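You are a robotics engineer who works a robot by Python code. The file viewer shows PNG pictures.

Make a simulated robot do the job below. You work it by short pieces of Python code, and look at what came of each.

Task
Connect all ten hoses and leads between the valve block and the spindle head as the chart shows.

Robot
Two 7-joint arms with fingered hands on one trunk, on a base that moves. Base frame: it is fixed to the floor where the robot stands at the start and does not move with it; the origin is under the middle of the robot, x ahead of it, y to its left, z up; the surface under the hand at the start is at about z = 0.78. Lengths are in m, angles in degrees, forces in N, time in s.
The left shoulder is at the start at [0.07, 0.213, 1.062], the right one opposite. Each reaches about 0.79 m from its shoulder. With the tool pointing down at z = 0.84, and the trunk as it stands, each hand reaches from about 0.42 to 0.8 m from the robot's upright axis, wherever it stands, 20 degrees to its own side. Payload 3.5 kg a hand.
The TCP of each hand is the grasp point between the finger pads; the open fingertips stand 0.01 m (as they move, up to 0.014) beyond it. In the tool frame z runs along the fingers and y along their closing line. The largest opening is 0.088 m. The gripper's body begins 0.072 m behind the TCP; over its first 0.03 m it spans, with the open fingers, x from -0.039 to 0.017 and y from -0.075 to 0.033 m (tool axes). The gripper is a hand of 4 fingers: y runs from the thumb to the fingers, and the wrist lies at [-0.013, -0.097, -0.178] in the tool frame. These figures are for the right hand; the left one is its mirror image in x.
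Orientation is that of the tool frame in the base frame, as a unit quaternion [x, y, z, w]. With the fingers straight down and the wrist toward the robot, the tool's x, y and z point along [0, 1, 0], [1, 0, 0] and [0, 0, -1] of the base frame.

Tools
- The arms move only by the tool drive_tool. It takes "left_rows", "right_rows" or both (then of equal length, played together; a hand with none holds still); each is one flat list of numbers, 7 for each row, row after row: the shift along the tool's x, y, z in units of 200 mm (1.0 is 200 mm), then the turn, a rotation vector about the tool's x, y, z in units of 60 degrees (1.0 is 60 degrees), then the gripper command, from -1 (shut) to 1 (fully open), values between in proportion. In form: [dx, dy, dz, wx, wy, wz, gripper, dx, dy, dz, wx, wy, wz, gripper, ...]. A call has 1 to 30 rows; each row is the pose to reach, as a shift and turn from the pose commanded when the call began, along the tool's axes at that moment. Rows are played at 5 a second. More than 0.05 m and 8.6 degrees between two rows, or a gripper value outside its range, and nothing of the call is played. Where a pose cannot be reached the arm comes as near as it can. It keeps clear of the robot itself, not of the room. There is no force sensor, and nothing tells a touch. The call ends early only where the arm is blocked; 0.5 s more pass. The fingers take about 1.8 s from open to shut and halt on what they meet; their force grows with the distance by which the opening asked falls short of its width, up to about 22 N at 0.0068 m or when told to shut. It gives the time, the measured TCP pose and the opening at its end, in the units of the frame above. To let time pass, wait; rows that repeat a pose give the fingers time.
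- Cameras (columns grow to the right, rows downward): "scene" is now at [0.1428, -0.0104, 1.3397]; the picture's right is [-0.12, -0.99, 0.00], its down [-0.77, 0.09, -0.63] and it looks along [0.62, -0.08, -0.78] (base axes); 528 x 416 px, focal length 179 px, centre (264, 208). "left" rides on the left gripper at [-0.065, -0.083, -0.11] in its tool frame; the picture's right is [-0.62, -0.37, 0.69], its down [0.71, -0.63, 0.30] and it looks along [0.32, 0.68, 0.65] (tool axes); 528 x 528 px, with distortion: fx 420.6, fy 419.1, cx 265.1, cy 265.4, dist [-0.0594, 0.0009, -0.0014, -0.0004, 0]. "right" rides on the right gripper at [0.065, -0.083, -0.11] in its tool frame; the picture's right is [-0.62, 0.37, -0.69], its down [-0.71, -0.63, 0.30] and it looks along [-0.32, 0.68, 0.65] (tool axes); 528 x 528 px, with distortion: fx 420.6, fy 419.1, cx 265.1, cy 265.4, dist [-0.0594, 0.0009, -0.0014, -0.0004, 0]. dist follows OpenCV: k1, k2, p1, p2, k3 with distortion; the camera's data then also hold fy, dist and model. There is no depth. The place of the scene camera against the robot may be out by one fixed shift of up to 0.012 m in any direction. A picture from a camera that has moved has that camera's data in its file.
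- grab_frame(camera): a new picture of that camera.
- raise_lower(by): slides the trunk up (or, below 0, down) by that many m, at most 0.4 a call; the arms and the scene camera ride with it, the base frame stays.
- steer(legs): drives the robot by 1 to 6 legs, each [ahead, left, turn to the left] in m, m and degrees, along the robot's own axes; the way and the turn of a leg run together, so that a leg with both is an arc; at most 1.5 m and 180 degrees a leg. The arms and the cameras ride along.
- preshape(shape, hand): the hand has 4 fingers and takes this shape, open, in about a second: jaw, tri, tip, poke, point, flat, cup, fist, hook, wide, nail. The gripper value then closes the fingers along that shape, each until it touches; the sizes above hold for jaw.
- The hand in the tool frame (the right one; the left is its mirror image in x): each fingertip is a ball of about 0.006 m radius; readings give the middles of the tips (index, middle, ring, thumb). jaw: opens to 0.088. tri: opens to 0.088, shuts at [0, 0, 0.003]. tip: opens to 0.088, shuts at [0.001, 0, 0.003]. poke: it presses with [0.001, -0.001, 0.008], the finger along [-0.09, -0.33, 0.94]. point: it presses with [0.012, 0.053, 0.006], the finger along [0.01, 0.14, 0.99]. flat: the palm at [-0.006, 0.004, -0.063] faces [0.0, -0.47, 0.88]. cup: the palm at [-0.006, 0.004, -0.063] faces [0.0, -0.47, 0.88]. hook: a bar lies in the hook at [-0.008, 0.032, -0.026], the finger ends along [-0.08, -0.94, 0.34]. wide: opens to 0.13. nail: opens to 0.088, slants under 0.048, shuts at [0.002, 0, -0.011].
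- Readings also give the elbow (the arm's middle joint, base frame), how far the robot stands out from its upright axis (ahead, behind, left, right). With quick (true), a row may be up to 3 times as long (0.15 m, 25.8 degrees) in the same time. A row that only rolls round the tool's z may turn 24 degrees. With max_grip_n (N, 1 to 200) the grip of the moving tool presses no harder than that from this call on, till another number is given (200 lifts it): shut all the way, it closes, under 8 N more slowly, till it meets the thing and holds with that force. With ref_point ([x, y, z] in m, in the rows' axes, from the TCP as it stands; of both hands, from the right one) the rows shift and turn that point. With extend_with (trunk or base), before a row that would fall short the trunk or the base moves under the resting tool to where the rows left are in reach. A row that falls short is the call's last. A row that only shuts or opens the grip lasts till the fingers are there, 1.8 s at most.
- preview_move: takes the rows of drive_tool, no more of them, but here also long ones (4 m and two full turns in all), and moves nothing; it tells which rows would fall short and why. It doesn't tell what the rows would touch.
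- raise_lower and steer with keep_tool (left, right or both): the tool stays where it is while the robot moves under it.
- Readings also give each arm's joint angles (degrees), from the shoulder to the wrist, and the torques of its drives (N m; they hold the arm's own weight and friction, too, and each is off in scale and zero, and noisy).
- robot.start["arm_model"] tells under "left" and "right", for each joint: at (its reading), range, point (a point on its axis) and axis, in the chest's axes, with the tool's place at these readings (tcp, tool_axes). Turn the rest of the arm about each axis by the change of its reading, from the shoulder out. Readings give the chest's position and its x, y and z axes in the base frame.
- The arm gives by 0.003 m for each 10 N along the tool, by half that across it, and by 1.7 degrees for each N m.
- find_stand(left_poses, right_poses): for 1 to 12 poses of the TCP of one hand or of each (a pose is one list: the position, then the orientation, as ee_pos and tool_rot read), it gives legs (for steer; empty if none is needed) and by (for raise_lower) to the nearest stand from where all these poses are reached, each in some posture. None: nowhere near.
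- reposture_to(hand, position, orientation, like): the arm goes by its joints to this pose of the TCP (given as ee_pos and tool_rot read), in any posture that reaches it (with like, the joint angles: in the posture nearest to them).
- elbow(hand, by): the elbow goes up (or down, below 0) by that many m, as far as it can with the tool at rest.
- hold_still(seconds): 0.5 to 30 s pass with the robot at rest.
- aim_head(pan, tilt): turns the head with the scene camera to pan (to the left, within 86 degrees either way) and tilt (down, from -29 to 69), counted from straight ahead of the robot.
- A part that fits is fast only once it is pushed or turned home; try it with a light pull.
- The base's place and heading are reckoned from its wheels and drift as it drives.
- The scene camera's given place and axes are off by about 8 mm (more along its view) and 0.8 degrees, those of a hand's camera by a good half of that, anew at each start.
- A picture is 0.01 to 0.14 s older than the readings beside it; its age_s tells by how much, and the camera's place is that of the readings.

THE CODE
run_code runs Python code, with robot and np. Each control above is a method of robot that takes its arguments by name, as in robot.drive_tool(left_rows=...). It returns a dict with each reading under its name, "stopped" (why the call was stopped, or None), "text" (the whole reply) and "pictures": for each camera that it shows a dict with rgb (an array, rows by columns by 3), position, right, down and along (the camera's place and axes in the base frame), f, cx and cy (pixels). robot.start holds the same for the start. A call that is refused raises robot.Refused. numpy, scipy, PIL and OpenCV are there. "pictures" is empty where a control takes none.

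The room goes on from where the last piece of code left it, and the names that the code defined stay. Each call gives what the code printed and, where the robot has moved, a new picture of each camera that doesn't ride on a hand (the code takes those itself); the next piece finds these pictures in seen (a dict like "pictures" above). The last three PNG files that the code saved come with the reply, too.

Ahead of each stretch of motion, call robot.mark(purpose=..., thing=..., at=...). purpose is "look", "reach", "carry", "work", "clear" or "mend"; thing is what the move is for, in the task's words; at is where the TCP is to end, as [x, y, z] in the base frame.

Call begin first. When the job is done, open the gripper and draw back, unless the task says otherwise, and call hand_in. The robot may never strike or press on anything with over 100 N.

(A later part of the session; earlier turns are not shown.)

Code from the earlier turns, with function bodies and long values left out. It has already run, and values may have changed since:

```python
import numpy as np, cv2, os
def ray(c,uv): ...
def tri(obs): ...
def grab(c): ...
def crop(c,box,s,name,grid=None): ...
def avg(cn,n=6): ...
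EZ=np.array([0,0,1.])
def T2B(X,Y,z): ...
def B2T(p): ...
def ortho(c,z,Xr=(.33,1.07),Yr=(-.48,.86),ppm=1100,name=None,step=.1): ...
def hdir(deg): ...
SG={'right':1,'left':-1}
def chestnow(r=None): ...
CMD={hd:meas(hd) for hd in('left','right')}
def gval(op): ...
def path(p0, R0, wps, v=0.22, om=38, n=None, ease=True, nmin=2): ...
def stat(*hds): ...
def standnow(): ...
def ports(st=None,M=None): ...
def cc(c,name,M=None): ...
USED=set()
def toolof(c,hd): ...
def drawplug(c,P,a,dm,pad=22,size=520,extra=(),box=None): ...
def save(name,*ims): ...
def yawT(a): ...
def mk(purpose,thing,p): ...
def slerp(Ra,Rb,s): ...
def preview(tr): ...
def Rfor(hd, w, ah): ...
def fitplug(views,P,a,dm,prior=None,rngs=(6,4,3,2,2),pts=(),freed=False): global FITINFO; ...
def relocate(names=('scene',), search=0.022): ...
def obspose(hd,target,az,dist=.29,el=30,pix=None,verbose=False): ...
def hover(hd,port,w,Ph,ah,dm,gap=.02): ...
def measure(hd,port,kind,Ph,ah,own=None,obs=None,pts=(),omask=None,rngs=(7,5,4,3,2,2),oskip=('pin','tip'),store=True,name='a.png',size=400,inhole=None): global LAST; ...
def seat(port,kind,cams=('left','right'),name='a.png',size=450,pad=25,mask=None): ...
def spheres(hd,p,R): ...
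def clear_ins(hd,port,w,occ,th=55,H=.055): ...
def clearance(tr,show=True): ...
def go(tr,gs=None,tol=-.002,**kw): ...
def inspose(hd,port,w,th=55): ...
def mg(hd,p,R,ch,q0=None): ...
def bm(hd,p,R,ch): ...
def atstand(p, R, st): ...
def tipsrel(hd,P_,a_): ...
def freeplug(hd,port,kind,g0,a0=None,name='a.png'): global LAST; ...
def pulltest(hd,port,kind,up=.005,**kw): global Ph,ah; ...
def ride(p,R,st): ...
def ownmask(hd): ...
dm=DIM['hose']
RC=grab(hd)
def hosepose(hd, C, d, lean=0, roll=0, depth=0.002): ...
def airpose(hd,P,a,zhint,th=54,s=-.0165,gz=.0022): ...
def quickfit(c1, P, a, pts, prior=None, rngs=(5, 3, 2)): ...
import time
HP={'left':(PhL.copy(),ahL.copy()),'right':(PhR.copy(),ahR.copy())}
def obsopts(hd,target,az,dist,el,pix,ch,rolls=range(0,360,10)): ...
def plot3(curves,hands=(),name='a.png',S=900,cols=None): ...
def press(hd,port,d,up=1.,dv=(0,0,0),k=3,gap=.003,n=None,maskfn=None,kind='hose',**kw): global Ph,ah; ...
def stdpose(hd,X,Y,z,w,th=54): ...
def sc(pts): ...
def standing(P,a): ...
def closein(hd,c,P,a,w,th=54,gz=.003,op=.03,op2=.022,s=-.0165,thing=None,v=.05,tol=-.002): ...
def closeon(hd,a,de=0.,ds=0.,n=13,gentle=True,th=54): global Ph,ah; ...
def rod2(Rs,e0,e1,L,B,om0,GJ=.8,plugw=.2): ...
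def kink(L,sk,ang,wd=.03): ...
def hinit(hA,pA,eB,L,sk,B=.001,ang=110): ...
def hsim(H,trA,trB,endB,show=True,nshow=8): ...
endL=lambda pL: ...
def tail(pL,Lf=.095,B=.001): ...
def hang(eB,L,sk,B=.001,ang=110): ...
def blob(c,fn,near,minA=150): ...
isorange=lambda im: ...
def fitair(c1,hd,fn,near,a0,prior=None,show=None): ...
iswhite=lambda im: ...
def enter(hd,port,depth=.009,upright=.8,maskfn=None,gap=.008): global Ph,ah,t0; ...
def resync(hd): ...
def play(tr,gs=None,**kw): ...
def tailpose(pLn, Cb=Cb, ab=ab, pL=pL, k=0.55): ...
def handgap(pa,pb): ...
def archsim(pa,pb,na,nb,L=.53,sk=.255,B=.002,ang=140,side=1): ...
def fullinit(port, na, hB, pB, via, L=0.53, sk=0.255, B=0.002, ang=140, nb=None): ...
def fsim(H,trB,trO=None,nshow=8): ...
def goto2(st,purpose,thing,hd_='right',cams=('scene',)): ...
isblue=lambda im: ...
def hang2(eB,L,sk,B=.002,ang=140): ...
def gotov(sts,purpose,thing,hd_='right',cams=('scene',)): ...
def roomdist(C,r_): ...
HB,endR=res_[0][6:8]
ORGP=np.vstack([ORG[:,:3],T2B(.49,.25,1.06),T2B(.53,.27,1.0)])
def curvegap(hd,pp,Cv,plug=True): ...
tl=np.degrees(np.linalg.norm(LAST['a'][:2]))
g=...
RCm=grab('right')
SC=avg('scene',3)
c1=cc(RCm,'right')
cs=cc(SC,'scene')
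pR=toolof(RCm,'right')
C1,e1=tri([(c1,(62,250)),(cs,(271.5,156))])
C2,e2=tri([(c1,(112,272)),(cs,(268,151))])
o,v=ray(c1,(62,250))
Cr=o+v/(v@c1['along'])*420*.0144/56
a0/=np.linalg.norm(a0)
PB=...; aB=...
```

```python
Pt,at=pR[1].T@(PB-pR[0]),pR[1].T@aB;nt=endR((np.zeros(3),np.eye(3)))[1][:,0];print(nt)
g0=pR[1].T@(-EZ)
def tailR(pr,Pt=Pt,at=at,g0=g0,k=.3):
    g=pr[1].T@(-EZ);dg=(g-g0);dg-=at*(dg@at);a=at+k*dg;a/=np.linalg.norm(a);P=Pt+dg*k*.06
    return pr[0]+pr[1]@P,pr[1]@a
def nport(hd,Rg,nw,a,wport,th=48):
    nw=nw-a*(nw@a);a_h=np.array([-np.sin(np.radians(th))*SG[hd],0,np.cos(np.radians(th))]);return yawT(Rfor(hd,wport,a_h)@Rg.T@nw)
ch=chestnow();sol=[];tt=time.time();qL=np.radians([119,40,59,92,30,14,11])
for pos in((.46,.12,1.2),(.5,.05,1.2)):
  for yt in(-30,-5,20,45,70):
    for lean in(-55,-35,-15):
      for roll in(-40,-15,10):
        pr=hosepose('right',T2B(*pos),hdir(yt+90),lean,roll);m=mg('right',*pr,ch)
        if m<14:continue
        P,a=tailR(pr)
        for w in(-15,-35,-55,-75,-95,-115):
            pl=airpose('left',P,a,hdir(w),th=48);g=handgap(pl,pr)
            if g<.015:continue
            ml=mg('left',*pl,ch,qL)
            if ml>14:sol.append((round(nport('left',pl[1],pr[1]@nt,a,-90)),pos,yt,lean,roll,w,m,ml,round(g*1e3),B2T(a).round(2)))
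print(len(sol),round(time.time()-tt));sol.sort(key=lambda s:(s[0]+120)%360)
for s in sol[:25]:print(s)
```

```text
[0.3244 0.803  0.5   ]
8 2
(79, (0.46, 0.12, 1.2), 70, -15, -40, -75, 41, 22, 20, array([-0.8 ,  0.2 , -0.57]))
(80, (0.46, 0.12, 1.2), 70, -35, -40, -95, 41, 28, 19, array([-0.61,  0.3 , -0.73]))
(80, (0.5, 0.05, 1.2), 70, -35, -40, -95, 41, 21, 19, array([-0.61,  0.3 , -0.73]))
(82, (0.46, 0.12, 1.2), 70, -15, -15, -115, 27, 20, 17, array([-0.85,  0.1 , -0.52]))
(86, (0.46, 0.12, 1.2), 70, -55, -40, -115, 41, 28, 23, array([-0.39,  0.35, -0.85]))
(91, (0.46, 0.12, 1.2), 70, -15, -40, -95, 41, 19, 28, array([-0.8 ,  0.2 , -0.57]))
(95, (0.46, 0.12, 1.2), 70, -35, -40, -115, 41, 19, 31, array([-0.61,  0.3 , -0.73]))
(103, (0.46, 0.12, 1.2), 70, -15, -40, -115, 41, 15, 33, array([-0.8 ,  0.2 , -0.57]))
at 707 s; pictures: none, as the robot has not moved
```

```python
sol=[]
for pos in((.47,.14,1.2),(.46,.2,1.22),(.5,.1,1.17)):
  for yt in(55,70,85,100):
    for lean in(-50,-35,-20):
      for roll in(-55,-40,-25):
        pr=hosepose('right',T2B(*pos),hdir(yt+90),lean,roll);m=mg('right',*pr,ch)
        if m<16:continue
        P,a=tailR(pr)
        for w in(-60,-75,-90,-105):
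            pl=airpose('left',P,a,hdir(w),th=48);g=handgap(pl,pr)
            if g<.022:continue
            ml=mg('left',*pl,ch,qL)
            if ml>18:sol.append((round(nport('left',pl[1],pr[1]@nt,a,-90)),pos,yt,lean,roll,w,m,ml,round(g*1e3),B2T(P).round(2),B2T(a).round(2),curvegap('left',pl,ORGP)))
print(len(sol));sol.sort(key=lambda s:-min(s[6],s[7],s[8]))
for s in sol[:20]:print(s)
```

```text
125
(126, (0.5, 0.1, 1.17), 100, -20, -55, -105, 39, 41, 39, array([0.42, 0.1 , 1.11]), array([-0.78, -0.09, -0.62]), 24)
(116, (0.5, 0.1, 1.17), 100, -20, -55, -90, 39, 37, 37, array([0.42, 0.1 , 1.11]), array([-0.78, -0.09, -0.62]), 29)
(109, (0.5, 0.1, 1.17), 100, -35, -55, -90, 47, 36, 36, array([0.43, 0.11, 1.1 ]), array([-0.7 ,  0.07, -0.71]), 29)
(126, (0.47, 0.14, 1.2), 100, -20, -55, -105, 39, 35, 39, array([0.39, 0.14, 1.14]), array([-0.78, -0.09, -0.62]), 40)
(114, (0.47, 0.14, 1.2), 100, -20, -40, -105, 34, 38, 34, array([0.39, 0.13, 1.14]), array([-0.77, -0.18, -0.62]), 41)
(101, (0.5, 0.1, 1.17), 100, -50, -55, -90, 51, 34, 35, array([0.44, 0.13, 1.09]), array([-0.59,  0.21, -0.78]), 26)
(114, (0.5, 0.1, 1.17), 100, -20, -40, -105, 34, 45, 34, array([0.42, 0.09, 1.11]), array([-0.77, -0.18, -0.62]), 21)
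(105, (0.47, 0.14, 1.2), 100, -50, -40, -105, 43, 35, 33, array([0.42, 0.15, 1.12]), array([-0.56,  0.07, -0.83]), 30)
(110, (0.47, 0.14, 1.2), 100, -35, -40, -105, 42, 36, 33, array([0.4 , 0.14, 1.13]), array([-0.68, -0.04, -0.73]), 33)
(105, (0.5, 0.1, 1.17), 100, -50, -40, -105, 46, 42, 33, array([0.45, 0.11, 1.09]), array([-0.56,  0.07, -0.83]), 26)
(120, (0.5, 0.1, 1.17), 100, -35, -55, -105, 47, 33, 38, array([0.43, 0.11, 1.1 ]), array([-0.7 ,  0.07, -0.71]), 25)
(110, (0.5, 0.1, 1.17), 100, -35, -40, -105, 44, 43, 33, array([0.43, 0.1 , 1.1 ]), array([-0.68, -0.04, -0.73]), 24)
(107, (0.5, 0.1, 1.17), 100, -20, -55, -75, 39, 33, 36, array([0.42, 0.1 , 1.11]), array([-0.78, -0.09, -0.62]), 35)
(104, (0.5, 0.1, 1.17), 100, -20, -40, -90, 34, 39, 33, array([0.42, 0.09, 1.11]), array([-0.77, -0.18, -0.62]), 26)
(120, (0.47, 0.14, 1.2), 100, -35, -55, -105, 46, 32, 38, array([0.4 , 0.15, 1.13]), array([-0.7 ,  0.07, -0.71]), 29)
(104, (0.47, 0.14, 1.2), 100, -20, -40, -90, 34, 32, 33, array([0.39, 0.13, 1.14]), array([-0.77, -0.18, -0.62]), 46)
(99, (0.5, 0.1, 1.17), 100, -35, -40, -90, 44, 38, 32, array([0.43, 0.1 , 1.1 ]), array([-0.68, -0.04, -0.73]), 26)
(99, (0.5, 0.1, 1.17), 85, -35, -40, -105, 44, 31, 32, array([0.44, 0.12, 1.1 ]), array([-0.67,  0.13, -0.73]), 26)
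(95, (0.5, 0.1, 1.17), 85, -20, -40, -90, 43, 33, 31, array([0.42, 0.11, 1.11]), array([-0.79,  0.03, -0.62]), 32)
(98, (0.5, 0.1, 1.17), 100, -35, -55, -75, 47, 31, 35, array([0.43, 0.11, 1.1 ]), array([-0.7 ,  0.07, -0.71]), 31)
at 707 s; pictures: none, as the robot has not moved
```

```python
pr=hosepose('right',T2B(.475,.135,1.2),hdir(190),-30,-48);P,a=tailR(pr);WH=-92
pg,Rg=airpose('left',P,a,hdir(WH),th=48);e_=np.cross(a,Rg[:,1]);e_*=np.sign(e_@Rg[:,2]);pp=pg-e_*.04;print(B2T(pp),B2T(P),B2T(a))
p1,R1_=CMD['left'];p1=p1-[0,0,.004];w_=hdir(yawT(R1_[:,2]))
trL=[(p1,R1_)]*2+path(p1,R1_,[(p1+[0,0,.022]-w_*.022,R1_),(p1+[0,0,.12]-w_*.045,slerp(R1_,Rg,.2)),(T2B(.5,.2,1.13),slerp(R1_,Rg,.6)),(pp,Rg)],v=.12);n=len(trL)
trR=[CMD['right']]*(n-10)+path(*CMD['right'],[(T2B(.475,.05,1.18),slerp(CMD['right'][1],pr[1],.5)),pr],n=13)
g=[]
for i in range(len(trR)):
    a_,b_=trL[min(i,n-1)],trR[i];P2,a2=tailR(b_);S_,r_=spheres('left',*a_);T_=np.array([P2+a2*s for s in(-.04,-.015,.015)]);g.append((round(handgap(a_,b_)*1e3),round(((np.linalg.norm(T_[:,None]-S_[None],axis=2)-r_).min()-.007)*1e3)))
print(n,g,[curvegap('left',p,ORGP,False) for p in trL]);assert preview({'left':trL,'right':trR}) and min(min(x) for x in g)>15
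USED.add('E');mk('clear','blue hose plug in port E',trL[6][0]);r=play({'left':trL[:7]},{'left':[gval(.024)]})
V=seat('E','hose');save('b.png',*[v['rgb'] for v in V])
```

```text
[0.417  0.1785 1.1428] [0.404  0.1363 1.1322] [-0.7231 -0.0302 -0.6901]
18 [(56, 88), (56, 88), (56, 90), (57, 95), (56, 105), (55, 118), (60, 136), (71, 156), (86, 168), (107, 172), (128, 173), (130, 173), (129, 168), (123, 154), (111, 135), (100, 113), (93, 88), (87, 67), (79, 48), (70, 33), (66, 27)] [7, 7, 6, 9, -1, -21, -27, -10, 2, 6, 30, 31, 35, 34, 23, 19, 19, 20]
l:C 0.5mm/0.0px r:1,4,A,C,F 1.5mm/0.3px E nut gap 1.2 tilt [-0.1 -0.6] [48, 49]
at 709 s; pictures: scene, a.png, b.png
```

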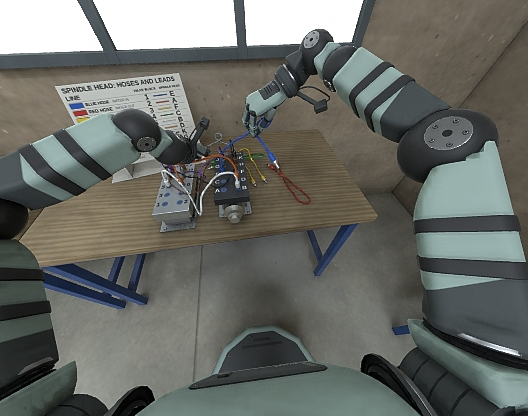

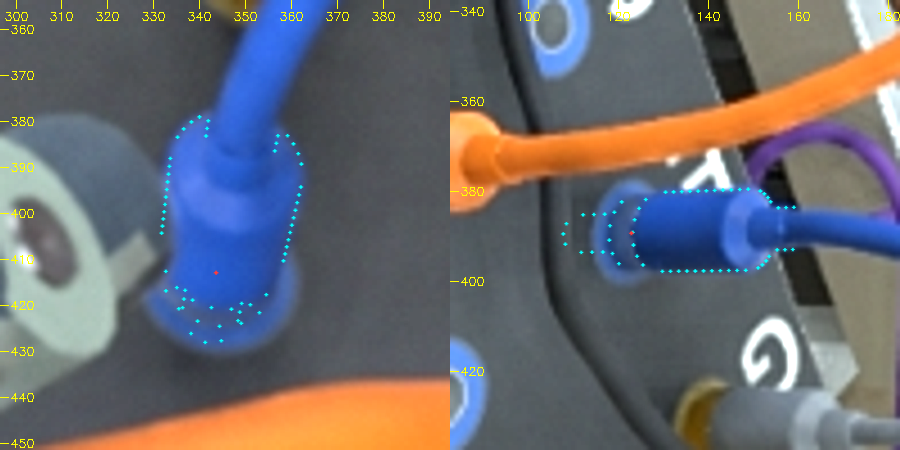

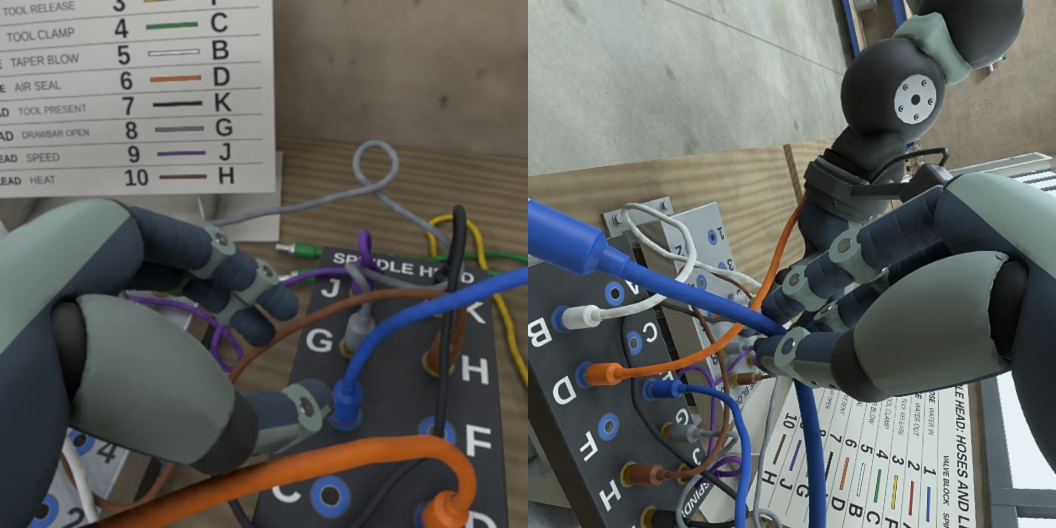

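```python
mk('reach','blue hose, second plug',pp)
r=play({'left':trL[7:],'right':trR[7:]},{'left':[gval(.03)]})
FRS=[grab('left') for i in range(3)];RCm=grab('right')
save('a.png',FRS[-1]['rgb'],RCm['rgb'])
for f in FRS:print(blob(f,isblue,(370,330)))
```

```text
(array([388.5762, 316.6571]), np.float32(20.575197))
(array([388.6261, 316.7521]), np.float32(20.375196))
(array([388.6387, 316.7185]), np.float32(20.375196))
at 712 s; pictures: scene, a.png
```

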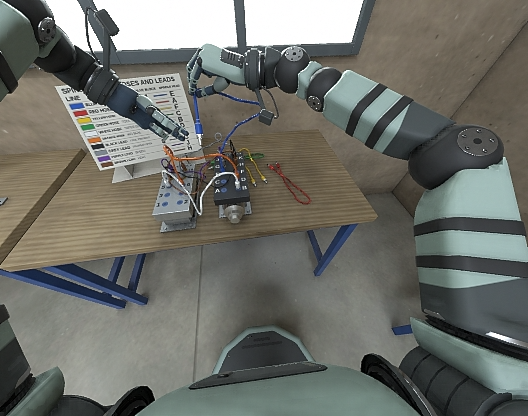

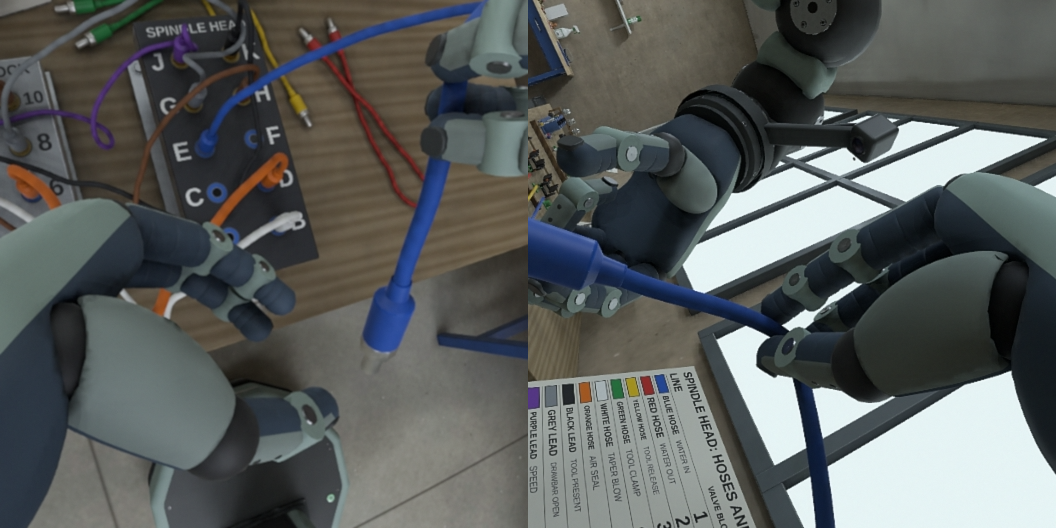

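```python
LA=avg('left',3);RCm=avg('right',2);c1=cc(LA,'left');c2=cc(RCm,'right');P,a=tailR(toolof(RCm,'right'))
P1,a1=quickfit(c1,P,a,[(-.0275,(396,300)),(-.006,(382,338)),(.0125,(372,366))])
P2,a2=fitplug([(c1,ownmask('left'),['tip','pin'])],P1,a1,dm,None,rngs=(6,4,3,2,2),pts=[(c1,.0125,np.array([372.,366.]),1.)]);print(B2T(P2),B2T(a2),FITINFO)
P3,a3=fitplug([(c1,ownmask('left'),['tip','pin']),(c2,None,['pin','tip','nut','ring'])],P2,a2,dm,None,rngs=(10,6,4,3,2),pts=[(c1,.0125,np.array([372.,366.]),1.)]);print(B2T(P3),B2T(a3),FITINFO)
save('b.png',drawplug(c1,P3,a3,dm,15,500),drawplug(c2,P3,a3,dm,box=(0,180,80)))
pl=airpose('left',P3,a3,hdir(WH),th=48);print(handgap(pl,CMD['right']),mg('left',*pl,chestnow()))
if np.linalg.norm(P3-P2)<.005:
    hd='left';PB,aB=P3,a3;P4,a4=closein('left',LA,PB,aB,WH,th=48,gz=.0037,s=-.015,thing='blue hose, second plug')
    pt,Rt=toolof(RC,'left');print('by the earlier fit:');tipsrel('left',Rt.T@(PB-pt),Rt.T@aB)
```

```text
[0.4047 0.1361 1.1308] [-0.7199  0.0161 -0.6939] [45]
[0.4052 0.1384 1.1342] [-0.7163  0.0083 -0.6977] [43, 24]
0.0324801973107804 31
rows 6 near: {}
left T [0.4173 0.1392 1.1454] err mm [ 0.4 -1.  -0.3] deg 0.33 open 0.0234 q [135.8, 16.5, 52.1, 49.2, 69.0, -77.1, -8.8] elb [0.17 0.33 1.26]
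moved [-0.6 -0.8  3. ] theta 47.3 ay 0.01 [29]
index s -18.9 e 4.4 y 18.4 r 18.9
middle s -8.8 e -4.8 y 18.2 r 18.8
thumb s -16.1 e -0.9 y -11.4 r 11.4
by the earlier fit:
index s -20.5 e 5.0 y 15.8 r 16.6
middle s -10.4 e -4.1 y 15.6 r 16.1
thumb s -17.7 e -0.3 y -13.9 r 13.9
at 714 s; pictures: scene, b.png, a.png
```

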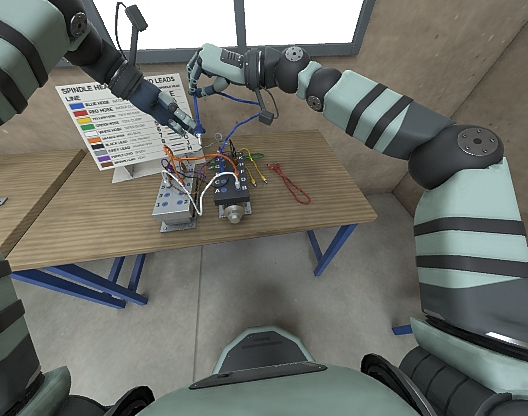

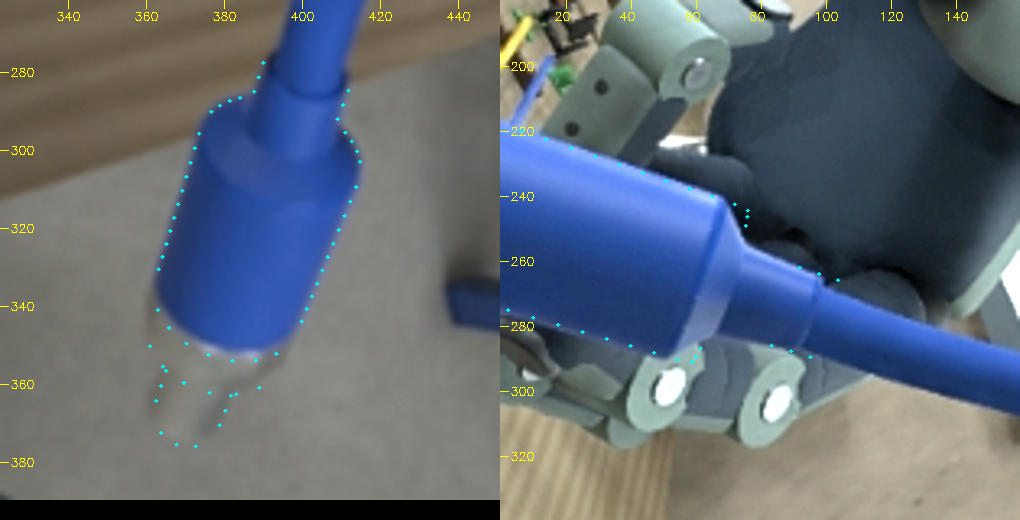

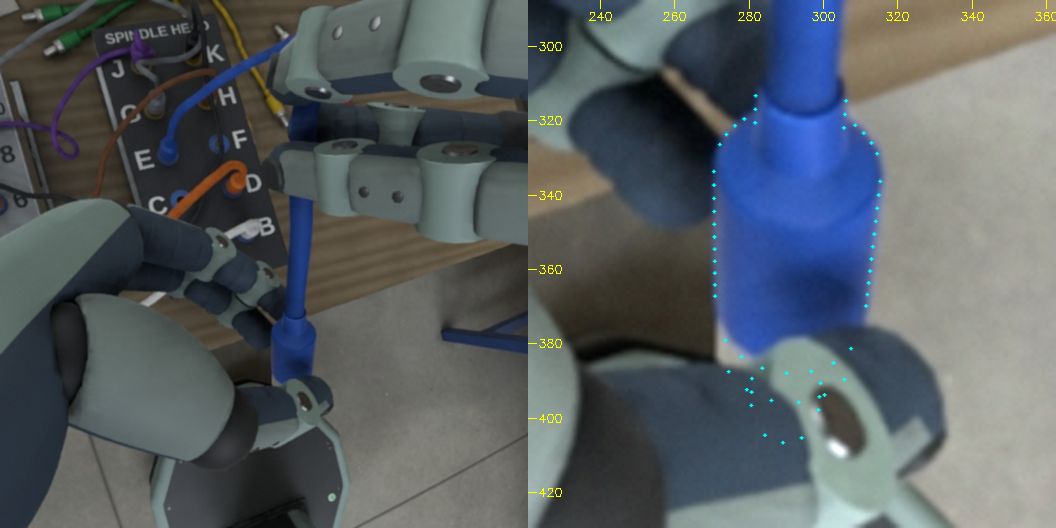

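```python
closeon('left',aB,de=.0012,ds=.002,gentle=True,n=17,th=48)
```

```text
axis at grip [-3.4  0.5 -1.7] theta 45.8 [30]
opening 0.0107
index s -17.8 e 5.7 y 10.6 r 12.0
middle s -6.5 e -4.3 y 10.7 r 11.5
thumb s -13.2 e 0.4 y -10.6 r 10.6
at 718 s; pictures: scene, a.png
```

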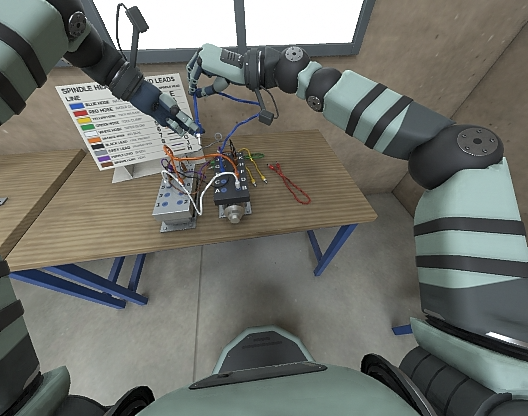

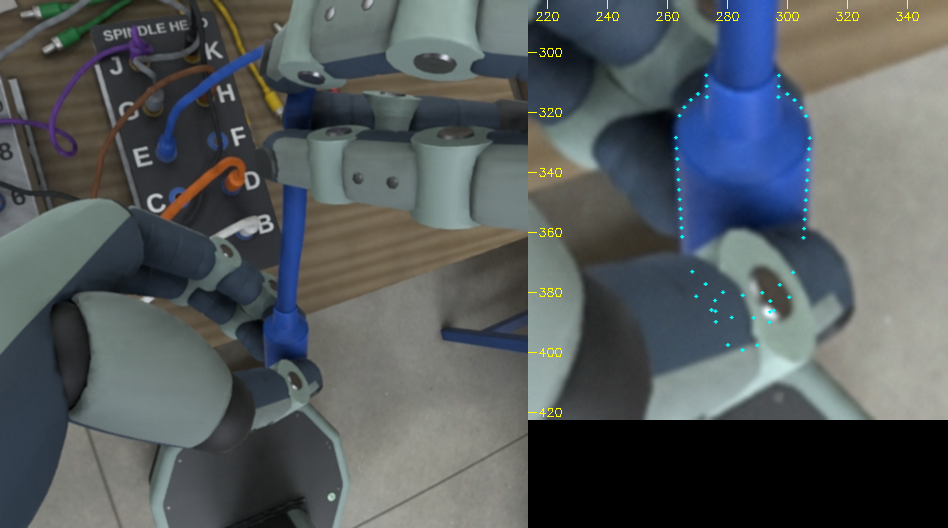

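```python
ch=chestnow();Q=ports()['1']+[0,0,.015];W1=-85;pLh=hover('left','1',W1,*HP['left'],dm,.016)
for az,dist,el in((-140,.36,36),(-150,.36,36),(-150,.33,33),(-160,.33,36)):
    o=obsopts('right',Q,az,dist,el,(135,250),ch,rolls=range(0,360,10));pr_=min(o,key=lambda pr:(pr[1]@np.array([-.6,0,.8]))[2]);print(az,dist,el,B2T(pr_[0]).round(3),mg('right',*pr_,ch),bm('right',*pr_,ch),round(handgap(pLh,pr_)*1e3),curvegap('right',pr_,ORGP,False))
o=obsopts('right',Q,-145,.36,36,(135,250),ch,rolls=range(0,360,10));pRo=min(o,key=lambda pr:(pr[1]@np.array([-.6,0,.8]))[2])
pR=CMD['right'];trL=[CMD['left']]*3+path(*CMD['left'],[(T2B(.42,.25,1.165),slerp(CMD['left'][1],pLh[1],.6)),(T2B(.46,.345,1.08),pLh[1]),(pLh[0]+[0,0,.04],pLh[1]),pLh],v=.16)
trR=[pR]*2+path(*pR,[(pR[0]-pR[1][:,2]*.05,pR[1]),(T2B(.37,.07,1.15),slerp(pR[1],pRo[1],.5)),(T2B(.34,.14,1.05),slerp(pR[1],pRo[1],.85)),pRo],n=len(trL)-2)
print(len(trL),[round(handgap(a,b)*1e3) for a,b in zip(trL,trR)],[curvegap('left',p,ORGP) for p in trL],[curvegap('right',p,ORGP,False) for p in trR],preview({'left':trL,'right':trR}));clearance({'left':trL,'right':trR})
HF=fullinit('E',105,'left',CMD['left'],[T2B(.6,.07,1.03),T2B(.6,.0,1.13),T2B(.54,.07,1.21),pR[0]],L=.53,sk=.265,nb=pR[1]@nt);H2,out=fsim(HF,trL,trR);plot3(out[::2]+[out[-1],ORGP],[('left',*trL[-1]),('right',*trR[-1])])
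```

```text
-140 0.36 36 [0.35  0.183 0.972] 29 29 162 75
-150 0.36 36 [0.329 0.205 0.975] 25 25 145 94
-150 0.33 33 [0.345 0.216 0.947] 25 24 141 98
-160 0.33 36 [0.329 0.243 0.955] 8 8 124 112
19 [35, 35, 40, 61, 85, 103, 126, 150, 182, 215, 242, 254, 246, 234, 212, 193, 173, 157, 152] [39, 39, 39, 37, 40, 46, 50, 55, 61, 70, 82, 85, 79, 72, 66, 69, 83, 96, 101] [120, 120, 129, 153, 157, 156, 154, 152, 149, 142, 132, 120, 105, 94, 87, 81, 79, 78, 79] True
rows 19 near: {}
twist -84 len 0.518
(0, [25, 9, -12], [30, 2], array([0.65, 0.02, 1.15]))
(2, [25, 9, -12], [30, 13], array([0.65, 0.02, 1.15]))
(4, [28, 8, -14], [30, 65], array([0.64, 0.06, 1.17]))
(6, [32, 10, -17], [29, 125], array([0.62, 0.1 , 1.19]))
(8, [30, 22, -15], [30, 151], array([0.57, 0.1 , 1.19]))
(10, [17, 38, -2], [33, 67], array([0.46, 0.11, 1.15]))
(12, [8, 40, 7], [34, 39], array([0.41, 0.13, 1.1 ]))
(14, [2, 38, 12], [34, 15], array([0.39, 0.13, 1.06]))
(16, [-1, 35, 14], [34, 5], array([0.37, 0.14, 1.01]))
(18, [-2, 33, 13], [33, -1], array([0.37, 0.14, 0.99]))
(18, [-2, 33, 13], [33, -1], array([0.37, 0.14, 0.99]))
at 722 s; pictures: scene, a.png
```

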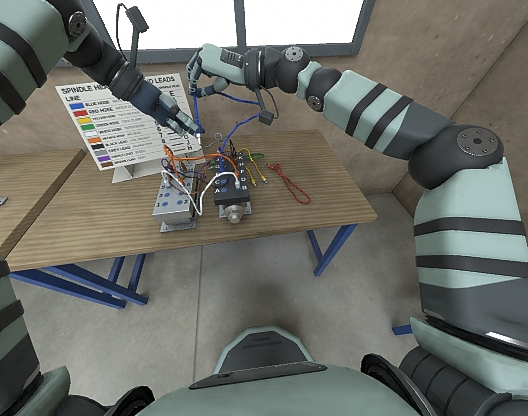

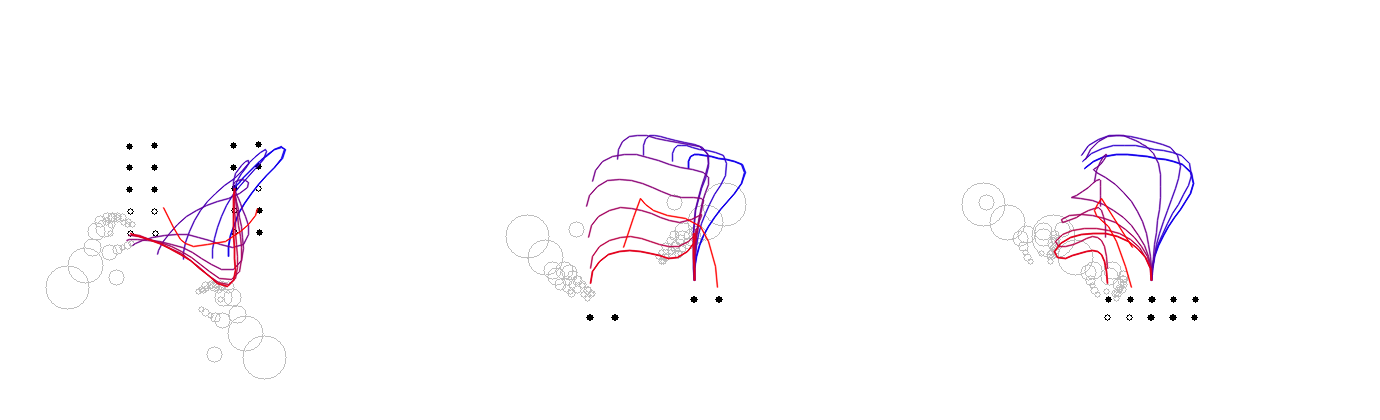

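```python
import inspect
print(len(trL), len(trR), pLh, pRo)
print(stat())
```

```text
19 19 (array([0.5568, 0.1795, 0.9054]), array([[ 0.1235,  0.9803, -0.1541],
       [ 0.6859, -0.1965, -0.7007],
       [-0.7172, -0.0191, -0.6966]])) (array([0.3845, 0.0808, 0.9761]), array([[ 0.104 ,  0.9482,  0.3001],
       [ 0.771 , -0.2675,  0.5779],
       [ 0.6283,  0.1713, -0.7589]]))
left T [0.4155 0.1378 1.1434] err mm [ 0.2 -1.3 -0.9] deg 0.33 open 0.0107 q [135.6, 17.3, 53.8, 50.3, 70.1, -75.5, -9.0] elb [0.17 0.33 1.26]
right T [0.4737 0.1345 1.202 ] err mm [-0.6  0.9  0.8] deg 0.22 open 0.0001 q [117.0, 20.3, 75.0, 66.4, -10.8, -34.0, -80.0] elb [ 0.2  -0.24  1.19]
None
at 722 s; pictures: none, as the robot has not moved
```

```python
mk('carry','blue hose to port 1',pLh[0]); r=go({'left':trL,'right':trR},{'right':[gval(.03)]},max_grip_n=19)
stat()
Ph,ah=measure('left','1','hose',*HP['left'],oskip=())
save('b.png',LAST['own']['rgb'],LAST['obs']['rgb'])
```

```text
rows 19 near: {}
left T [0.4775 0.3383 0.9048] err mm [-0.1  0.5 -0.6] deg 0.1 open 0.0104 q [115.0, 68.5, 55.3, 91.3, 22.1, -16.8, -30.5] elb [0.09 0.54 1.1 ]
right T [0.3427 0.1922 0.9762] err mm [-0.   0.1  0.1] deg 0.49 open 0.0293 q [122.5, 9.8, 73.6, 115.1, 42.0, 30.6, 20.2] elb [ 0.19 -0.18  1.21]
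l:1,2,4 1.4mm/0.1px r:1,2,3,4 1.0mm/0.1px tip-port T mm [-1.7  1.8 14.9] nut gap 30.3 tilt [-6.  -2.5] in hand [10.8  0.4 12.2] [ 0.691 -0.089  0.718] [29, 44]
at 728 s; pictures: scene, a.png, b.png
```

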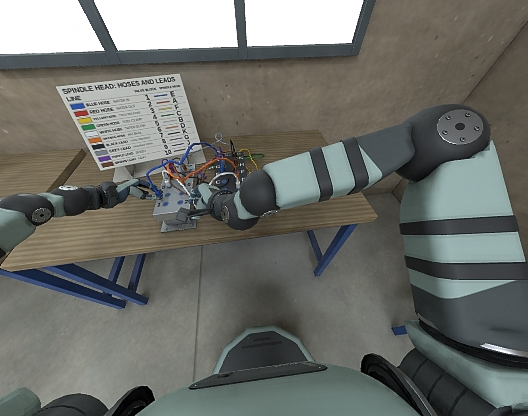

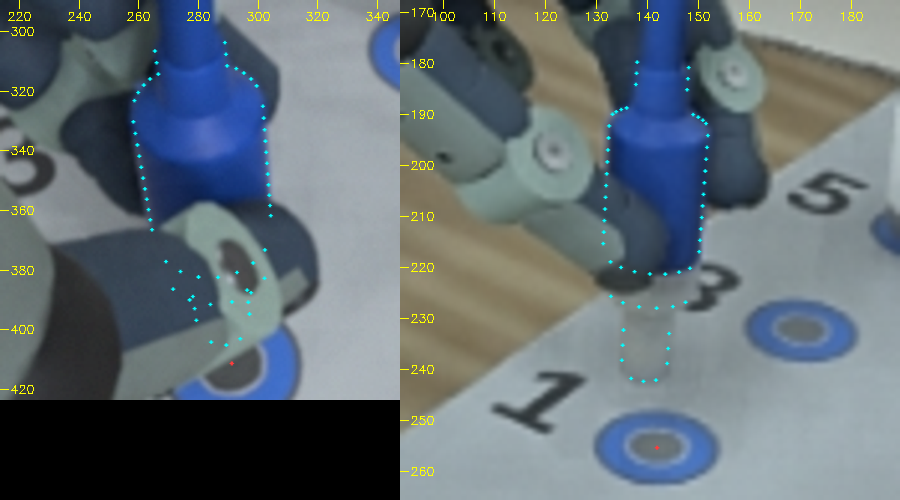

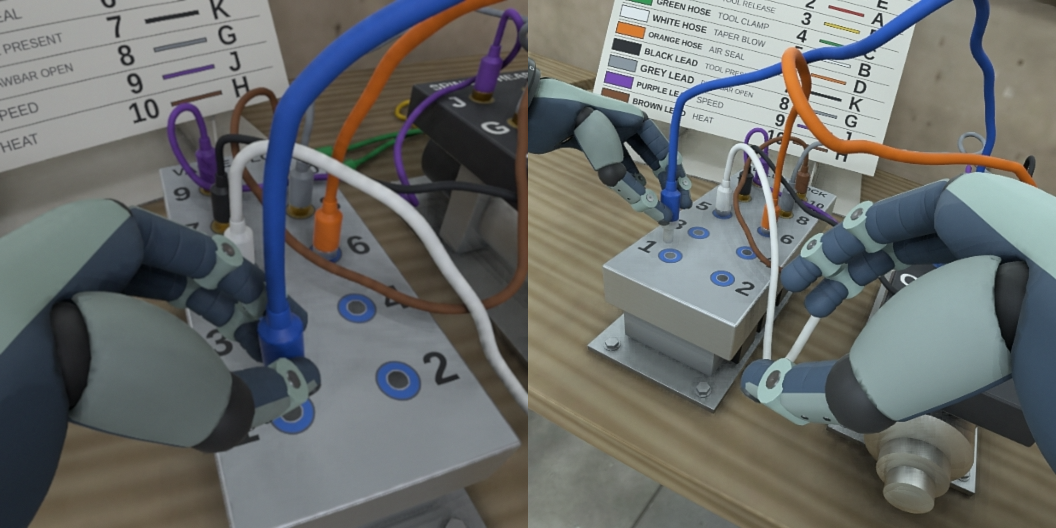

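```python
enter('left','1',depth=.007)
```

```text
F [-0.7  0.9  4.1] 0.0101
l:2,4 1.1mm/0.0px r:1,2,3,4 0.9mm/0.1px tip-port T mm [-0.1  0.1 -4.5] nut gap 11.0 tilt [-2.4  0. ] in hand [10.7 -0.1 11. ] [ 0.696 -0.114  0.709] [29, 36]
give [1.1 1.8 2.3]
index s -19.0 e 7.2 y 8.5 r 11.1
middle s -9.0 e -3.4 y 10.5 r 11.1
thumb s -12.2 e 1.2 y -10.6 r 10.7
at 730 s; pictures: scene, a.png
```

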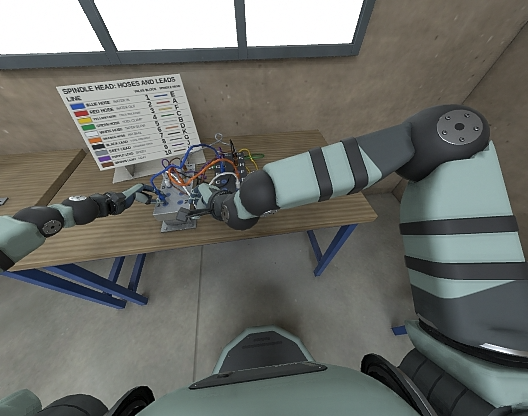

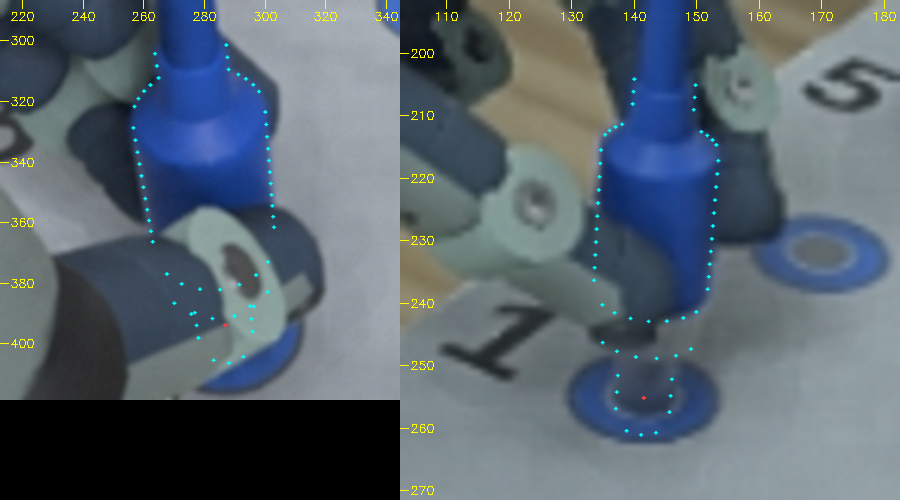

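```python
press('left','1',.010,up=.7,k=4,gap=.006)
g1=LAST['P'][2]-LAST['Q'][2]
if .003<g1<.009: press('left','1',.0105,gap=.001)
```

```text
F [-0.5  0.7  9.1] 0.01
l:2,4 1.2mm/0.1px r:1,2,3,4 0.8mm/0.2px tip-port T mm [-0.1  0.1 -9.4] nut gap 6.1 tilt [-1.2  1. ] in hand [10.3 -0.  10.7] [ 0.708 -0.121  0.696] [27, 35]
give [1.1 1.7 6.8]
index s -17.5 e 6.0 y 8.2 r 10.1
middle s -9.8 e -4.9 y 9.5 r 10.7
thumb s -13.0 e 2.5 y -9.3 r 9.6
F [-0.9  1.  14.4] 0.0098
l:2,4 0.9mm/0.1px r:2,3,4 1.1mm/0.1px tip-port T mm [  0.   -0.  -14.5] nut gap 1.0 tilt [0.1 0.2] in hand [ 9.3 -0.5  9.4] [ 0.716 -0.13   0.686] [29, 36]
give [ 1.5  1.5 10.6]
index s -16.1 e 6.1 y 8.6 r 10.6
middle s -8.3 e -4.7 y 10.1 r 11.1
thumb s -11.9 e 0.8 y -9.3 r 9.3
at 732 s; pictures: scene, a.png
```

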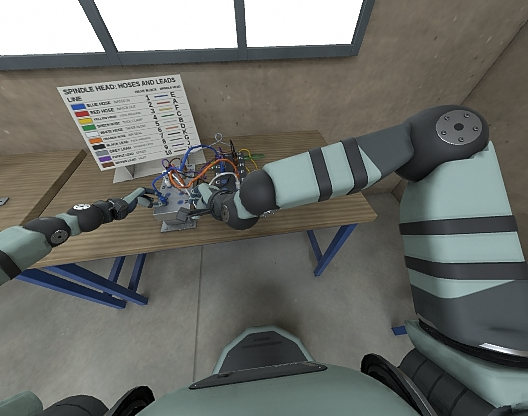

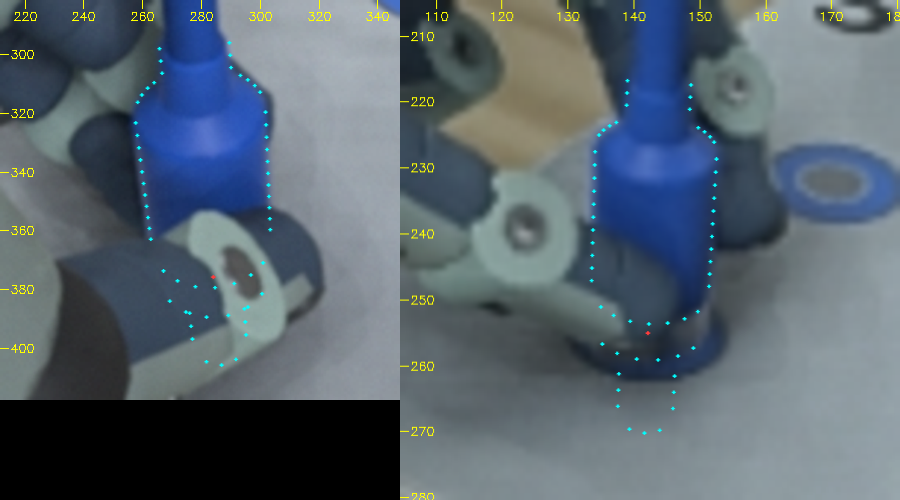

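```python
print(pulltest('left','1','hose',up=.005))
```

```text
pull F [-1.8 -0.9 -5.6]
l:2,4 2.1mm/0.0px r:2,3,4 0.5mm/0.2px tip-port T mm [  0.2  -0.5 -14.6] nut gap 0.8 tilt [ 0.6 -1.9] in hand [11.3 -0.2 12.1] [ 0.684 -0.105  0.722] [27, 37]
0.0008498826473608556
at 733 s; pictures: scene, c.png
```

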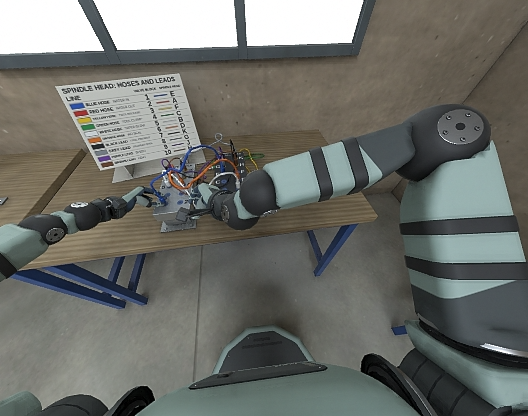

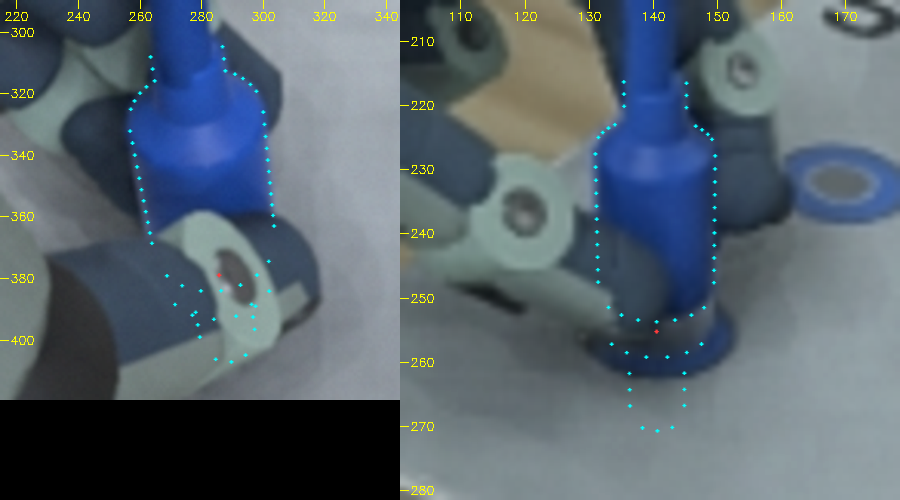

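```python
L_=grab('left');R_=grab('right');S_=grab('scene')
save('a.png',L_['rgb'],R_['rgb'])
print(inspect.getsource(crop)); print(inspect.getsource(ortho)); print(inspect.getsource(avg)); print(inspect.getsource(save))
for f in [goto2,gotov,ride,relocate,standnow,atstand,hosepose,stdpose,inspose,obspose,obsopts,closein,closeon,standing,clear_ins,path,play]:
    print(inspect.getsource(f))
```

```text
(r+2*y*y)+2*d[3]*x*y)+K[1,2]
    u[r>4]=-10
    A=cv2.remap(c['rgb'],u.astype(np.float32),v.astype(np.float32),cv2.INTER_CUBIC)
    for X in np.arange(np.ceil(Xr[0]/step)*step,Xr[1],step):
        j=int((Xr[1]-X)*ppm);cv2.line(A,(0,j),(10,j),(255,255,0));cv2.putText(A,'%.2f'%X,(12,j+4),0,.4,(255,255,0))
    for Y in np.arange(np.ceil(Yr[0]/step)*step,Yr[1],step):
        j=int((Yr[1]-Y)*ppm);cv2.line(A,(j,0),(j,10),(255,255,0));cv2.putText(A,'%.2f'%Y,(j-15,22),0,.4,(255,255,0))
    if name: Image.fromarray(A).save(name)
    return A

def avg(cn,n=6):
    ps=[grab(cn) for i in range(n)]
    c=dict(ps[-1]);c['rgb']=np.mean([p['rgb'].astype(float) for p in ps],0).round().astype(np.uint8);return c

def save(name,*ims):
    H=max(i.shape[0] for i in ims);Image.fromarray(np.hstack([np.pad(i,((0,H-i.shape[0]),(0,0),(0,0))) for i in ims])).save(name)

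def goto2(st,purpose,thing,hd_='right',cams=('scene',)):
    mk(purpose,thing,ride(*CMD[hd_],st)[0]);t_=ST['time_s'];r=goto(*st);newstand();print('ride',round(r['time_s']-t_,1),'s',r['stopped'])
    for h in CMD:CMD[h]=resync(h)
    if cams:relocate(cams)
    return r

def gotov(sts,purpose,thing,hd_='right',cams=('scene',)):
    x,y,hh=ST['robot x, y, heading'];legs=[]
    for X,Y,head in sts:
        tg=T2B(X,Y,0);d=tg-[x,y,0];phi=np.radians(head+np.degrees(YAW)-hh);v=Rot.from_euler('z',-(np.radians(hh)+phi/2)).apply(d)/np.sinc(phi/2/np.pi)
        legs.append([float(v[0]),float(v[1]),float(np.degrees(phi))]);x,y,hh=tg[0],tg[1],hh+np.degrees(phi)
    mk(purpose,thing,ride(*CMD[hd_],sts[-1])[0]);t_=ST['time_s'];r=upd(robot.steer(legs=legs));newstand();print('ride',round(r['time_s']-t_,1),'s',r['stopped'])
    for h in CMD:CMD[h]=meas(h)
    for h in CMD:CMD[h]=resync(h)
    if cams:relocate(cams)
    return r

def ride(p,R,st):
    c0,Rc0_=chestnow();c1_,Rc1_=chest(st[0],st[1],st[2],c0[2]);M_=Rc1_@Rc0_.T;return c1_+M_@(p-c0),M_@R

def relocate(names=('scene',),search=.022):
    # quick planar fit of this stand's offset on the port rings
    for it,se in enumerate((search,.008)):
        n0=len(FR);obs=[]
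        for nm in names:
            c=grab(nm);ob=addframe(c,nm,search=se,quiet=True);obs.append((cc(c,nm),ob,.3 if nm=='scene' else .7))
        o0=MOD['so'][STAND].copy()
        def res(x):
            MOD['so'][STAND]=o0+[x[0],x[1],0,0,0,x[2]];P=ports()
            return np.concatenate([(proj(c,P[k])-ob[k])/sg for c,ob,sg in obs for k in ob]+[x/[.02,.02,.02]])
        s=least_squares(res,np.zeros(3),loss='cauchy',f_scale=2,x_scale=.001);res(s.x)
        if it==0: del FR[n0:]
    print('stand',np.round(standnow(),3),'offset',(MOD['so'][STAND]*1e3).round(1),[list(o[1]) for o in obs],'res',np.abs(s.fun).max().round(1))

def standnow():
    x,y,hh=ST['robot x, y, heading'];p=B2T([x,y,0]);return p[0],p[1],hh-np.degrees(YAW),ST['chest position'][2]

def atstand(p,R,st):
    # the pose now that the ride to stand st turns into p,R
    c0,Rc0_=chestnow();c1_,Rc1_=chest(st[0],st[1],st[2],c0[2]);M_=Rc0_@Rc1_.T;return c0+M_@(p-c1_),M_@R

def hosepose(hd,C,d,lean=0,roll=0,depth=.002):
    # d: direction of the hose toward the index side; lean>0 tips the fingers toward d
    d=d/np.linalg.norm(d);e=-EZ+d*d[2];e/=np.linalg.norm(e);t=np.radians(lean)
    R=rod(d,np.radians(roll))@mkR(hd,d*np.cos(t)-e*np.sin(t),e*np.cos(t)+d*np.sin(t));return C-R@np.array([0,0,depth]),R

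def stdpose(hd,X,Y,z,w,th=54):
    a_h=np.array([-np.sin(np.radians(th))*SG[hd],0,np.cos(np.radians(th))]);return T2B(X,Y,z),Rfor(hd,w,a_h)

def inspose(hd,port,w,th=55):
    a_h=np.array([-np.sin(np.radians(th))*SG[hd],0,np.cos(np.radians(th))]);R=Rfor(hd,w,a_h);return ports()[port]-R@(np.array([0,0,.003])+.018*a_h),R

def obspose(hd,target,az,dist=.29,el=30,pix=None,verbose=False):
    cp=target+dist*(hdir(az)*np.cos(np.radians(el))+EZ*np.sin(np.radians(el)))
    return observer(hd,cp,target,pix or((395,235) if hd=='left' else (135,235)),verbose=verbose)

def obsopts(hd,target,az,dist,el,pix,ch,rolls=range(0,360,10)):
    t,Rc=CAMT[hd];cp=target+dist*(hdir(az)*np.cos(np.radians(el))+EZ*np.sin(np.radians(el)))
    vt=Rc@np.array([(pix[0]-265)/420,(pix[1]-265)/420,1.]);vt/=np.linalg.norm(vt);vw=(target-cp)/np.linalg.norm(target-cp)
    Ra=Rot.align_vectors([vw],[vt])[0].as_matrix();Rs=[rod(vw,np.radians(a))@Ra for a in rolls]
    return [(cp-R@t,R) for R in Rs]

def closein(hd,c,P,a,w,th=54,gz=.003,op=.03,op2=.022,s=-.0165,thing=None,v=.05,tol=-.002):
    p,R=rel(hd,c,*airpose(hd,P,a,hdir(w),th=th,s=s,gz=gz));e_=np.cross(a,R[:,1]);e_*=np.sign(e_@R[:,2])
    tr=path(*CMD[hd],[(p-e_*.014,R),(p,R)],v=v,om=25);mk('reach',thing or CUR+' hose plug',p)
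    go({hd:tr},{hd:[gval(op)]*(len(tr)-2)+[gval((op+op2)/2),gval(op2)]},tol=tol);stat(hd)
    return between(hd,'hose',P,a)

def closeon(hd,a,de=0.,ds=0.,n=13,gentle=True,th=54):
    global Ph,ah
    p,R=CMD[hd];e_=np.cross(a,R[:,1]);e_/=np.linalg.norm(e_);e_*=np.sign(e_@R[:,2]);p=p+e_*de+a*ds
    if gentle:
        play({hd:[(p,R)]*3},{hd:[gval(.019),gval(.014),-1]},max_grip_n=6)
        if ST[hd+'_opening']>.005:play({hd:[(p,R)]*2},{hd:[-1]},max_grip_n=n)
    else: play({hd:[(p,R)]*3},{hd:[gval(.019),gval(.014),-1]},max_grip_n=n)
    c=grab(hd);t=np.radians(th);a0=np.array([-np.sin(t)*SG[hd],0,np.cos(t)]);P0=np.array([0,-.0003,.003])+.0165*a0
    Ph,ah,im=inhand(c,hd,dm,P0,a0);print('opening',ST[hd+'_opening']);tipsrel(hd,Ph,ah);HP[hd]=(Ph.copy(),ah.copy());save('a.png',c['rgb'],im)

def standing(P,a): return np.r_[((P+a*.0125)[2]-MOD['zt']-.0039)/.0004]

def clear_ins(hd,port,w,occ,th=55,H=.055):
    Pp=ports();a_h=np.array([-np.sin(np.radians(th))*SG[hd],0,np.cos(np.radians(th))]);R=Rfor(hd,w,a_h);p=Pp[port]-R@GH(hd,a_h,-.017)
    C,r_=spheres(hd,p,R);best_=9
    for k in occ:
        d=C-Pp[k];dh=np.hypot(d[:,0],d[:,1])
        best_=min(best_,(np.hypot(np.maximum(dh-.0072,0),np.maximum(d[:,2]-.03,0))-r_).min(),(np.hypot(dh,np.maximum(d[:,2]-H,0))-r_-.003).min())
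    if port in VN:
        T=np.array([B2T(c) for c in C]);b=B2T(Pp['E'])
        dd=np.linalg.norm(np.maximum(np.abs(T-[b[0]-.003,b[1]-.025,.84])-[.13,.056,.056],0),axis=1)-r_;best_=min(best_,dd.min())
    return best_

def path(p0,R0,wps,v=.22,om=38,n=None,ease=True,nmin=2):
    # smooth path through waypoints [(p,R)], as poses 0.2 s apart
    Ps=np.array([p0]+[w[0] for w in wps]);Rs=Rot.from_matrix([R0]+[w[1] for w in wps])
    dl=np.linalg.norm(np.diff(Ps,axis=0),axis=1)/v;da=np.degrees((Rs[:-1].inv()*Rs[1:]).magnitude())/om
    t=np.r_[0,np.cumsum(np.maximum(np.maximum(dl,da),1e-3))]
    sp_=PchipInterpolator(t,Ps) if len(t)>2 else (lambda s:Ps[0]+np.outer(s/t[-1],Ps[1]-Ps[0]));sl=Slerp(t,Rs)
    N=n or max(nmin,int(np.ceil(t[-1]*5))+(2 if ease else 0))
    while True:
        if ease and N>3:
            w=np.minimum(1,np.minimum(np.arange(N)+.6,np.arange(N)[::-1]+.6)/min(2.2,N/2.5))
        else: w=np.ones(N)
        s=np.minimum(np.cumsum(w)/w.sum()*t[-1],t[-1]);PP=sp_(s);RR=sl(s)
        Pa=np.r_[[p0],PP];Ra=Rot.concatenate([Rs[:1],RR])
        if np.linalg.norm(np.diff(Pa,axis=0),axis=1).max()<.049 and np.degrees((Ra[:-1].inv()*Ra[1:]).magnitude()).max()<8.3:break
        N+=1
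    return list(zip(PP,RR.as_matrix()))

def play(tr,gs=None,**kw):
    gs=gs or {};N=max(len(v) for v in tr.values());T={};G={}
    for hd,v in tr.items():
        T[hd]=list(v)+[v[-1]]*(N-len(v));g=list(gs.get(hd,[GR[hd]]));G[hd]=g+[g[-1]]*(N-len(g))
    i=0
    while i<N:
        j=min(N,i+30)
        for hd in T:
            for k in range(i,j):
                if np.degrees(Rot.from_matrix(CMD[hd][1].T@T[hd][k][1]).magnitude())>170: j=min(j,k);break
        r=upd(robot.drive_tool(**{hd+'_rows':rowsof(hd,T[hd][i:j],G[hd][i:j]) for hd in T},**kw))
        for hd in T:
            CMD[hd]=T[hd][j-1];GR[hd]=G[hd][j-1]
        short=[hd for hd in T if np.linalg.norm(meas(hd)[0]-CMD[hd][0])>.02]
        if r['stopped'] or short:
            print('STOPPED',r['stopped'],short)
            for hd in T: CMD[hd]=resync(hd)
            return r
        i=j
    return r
at 733 s; pictures: a.png
```

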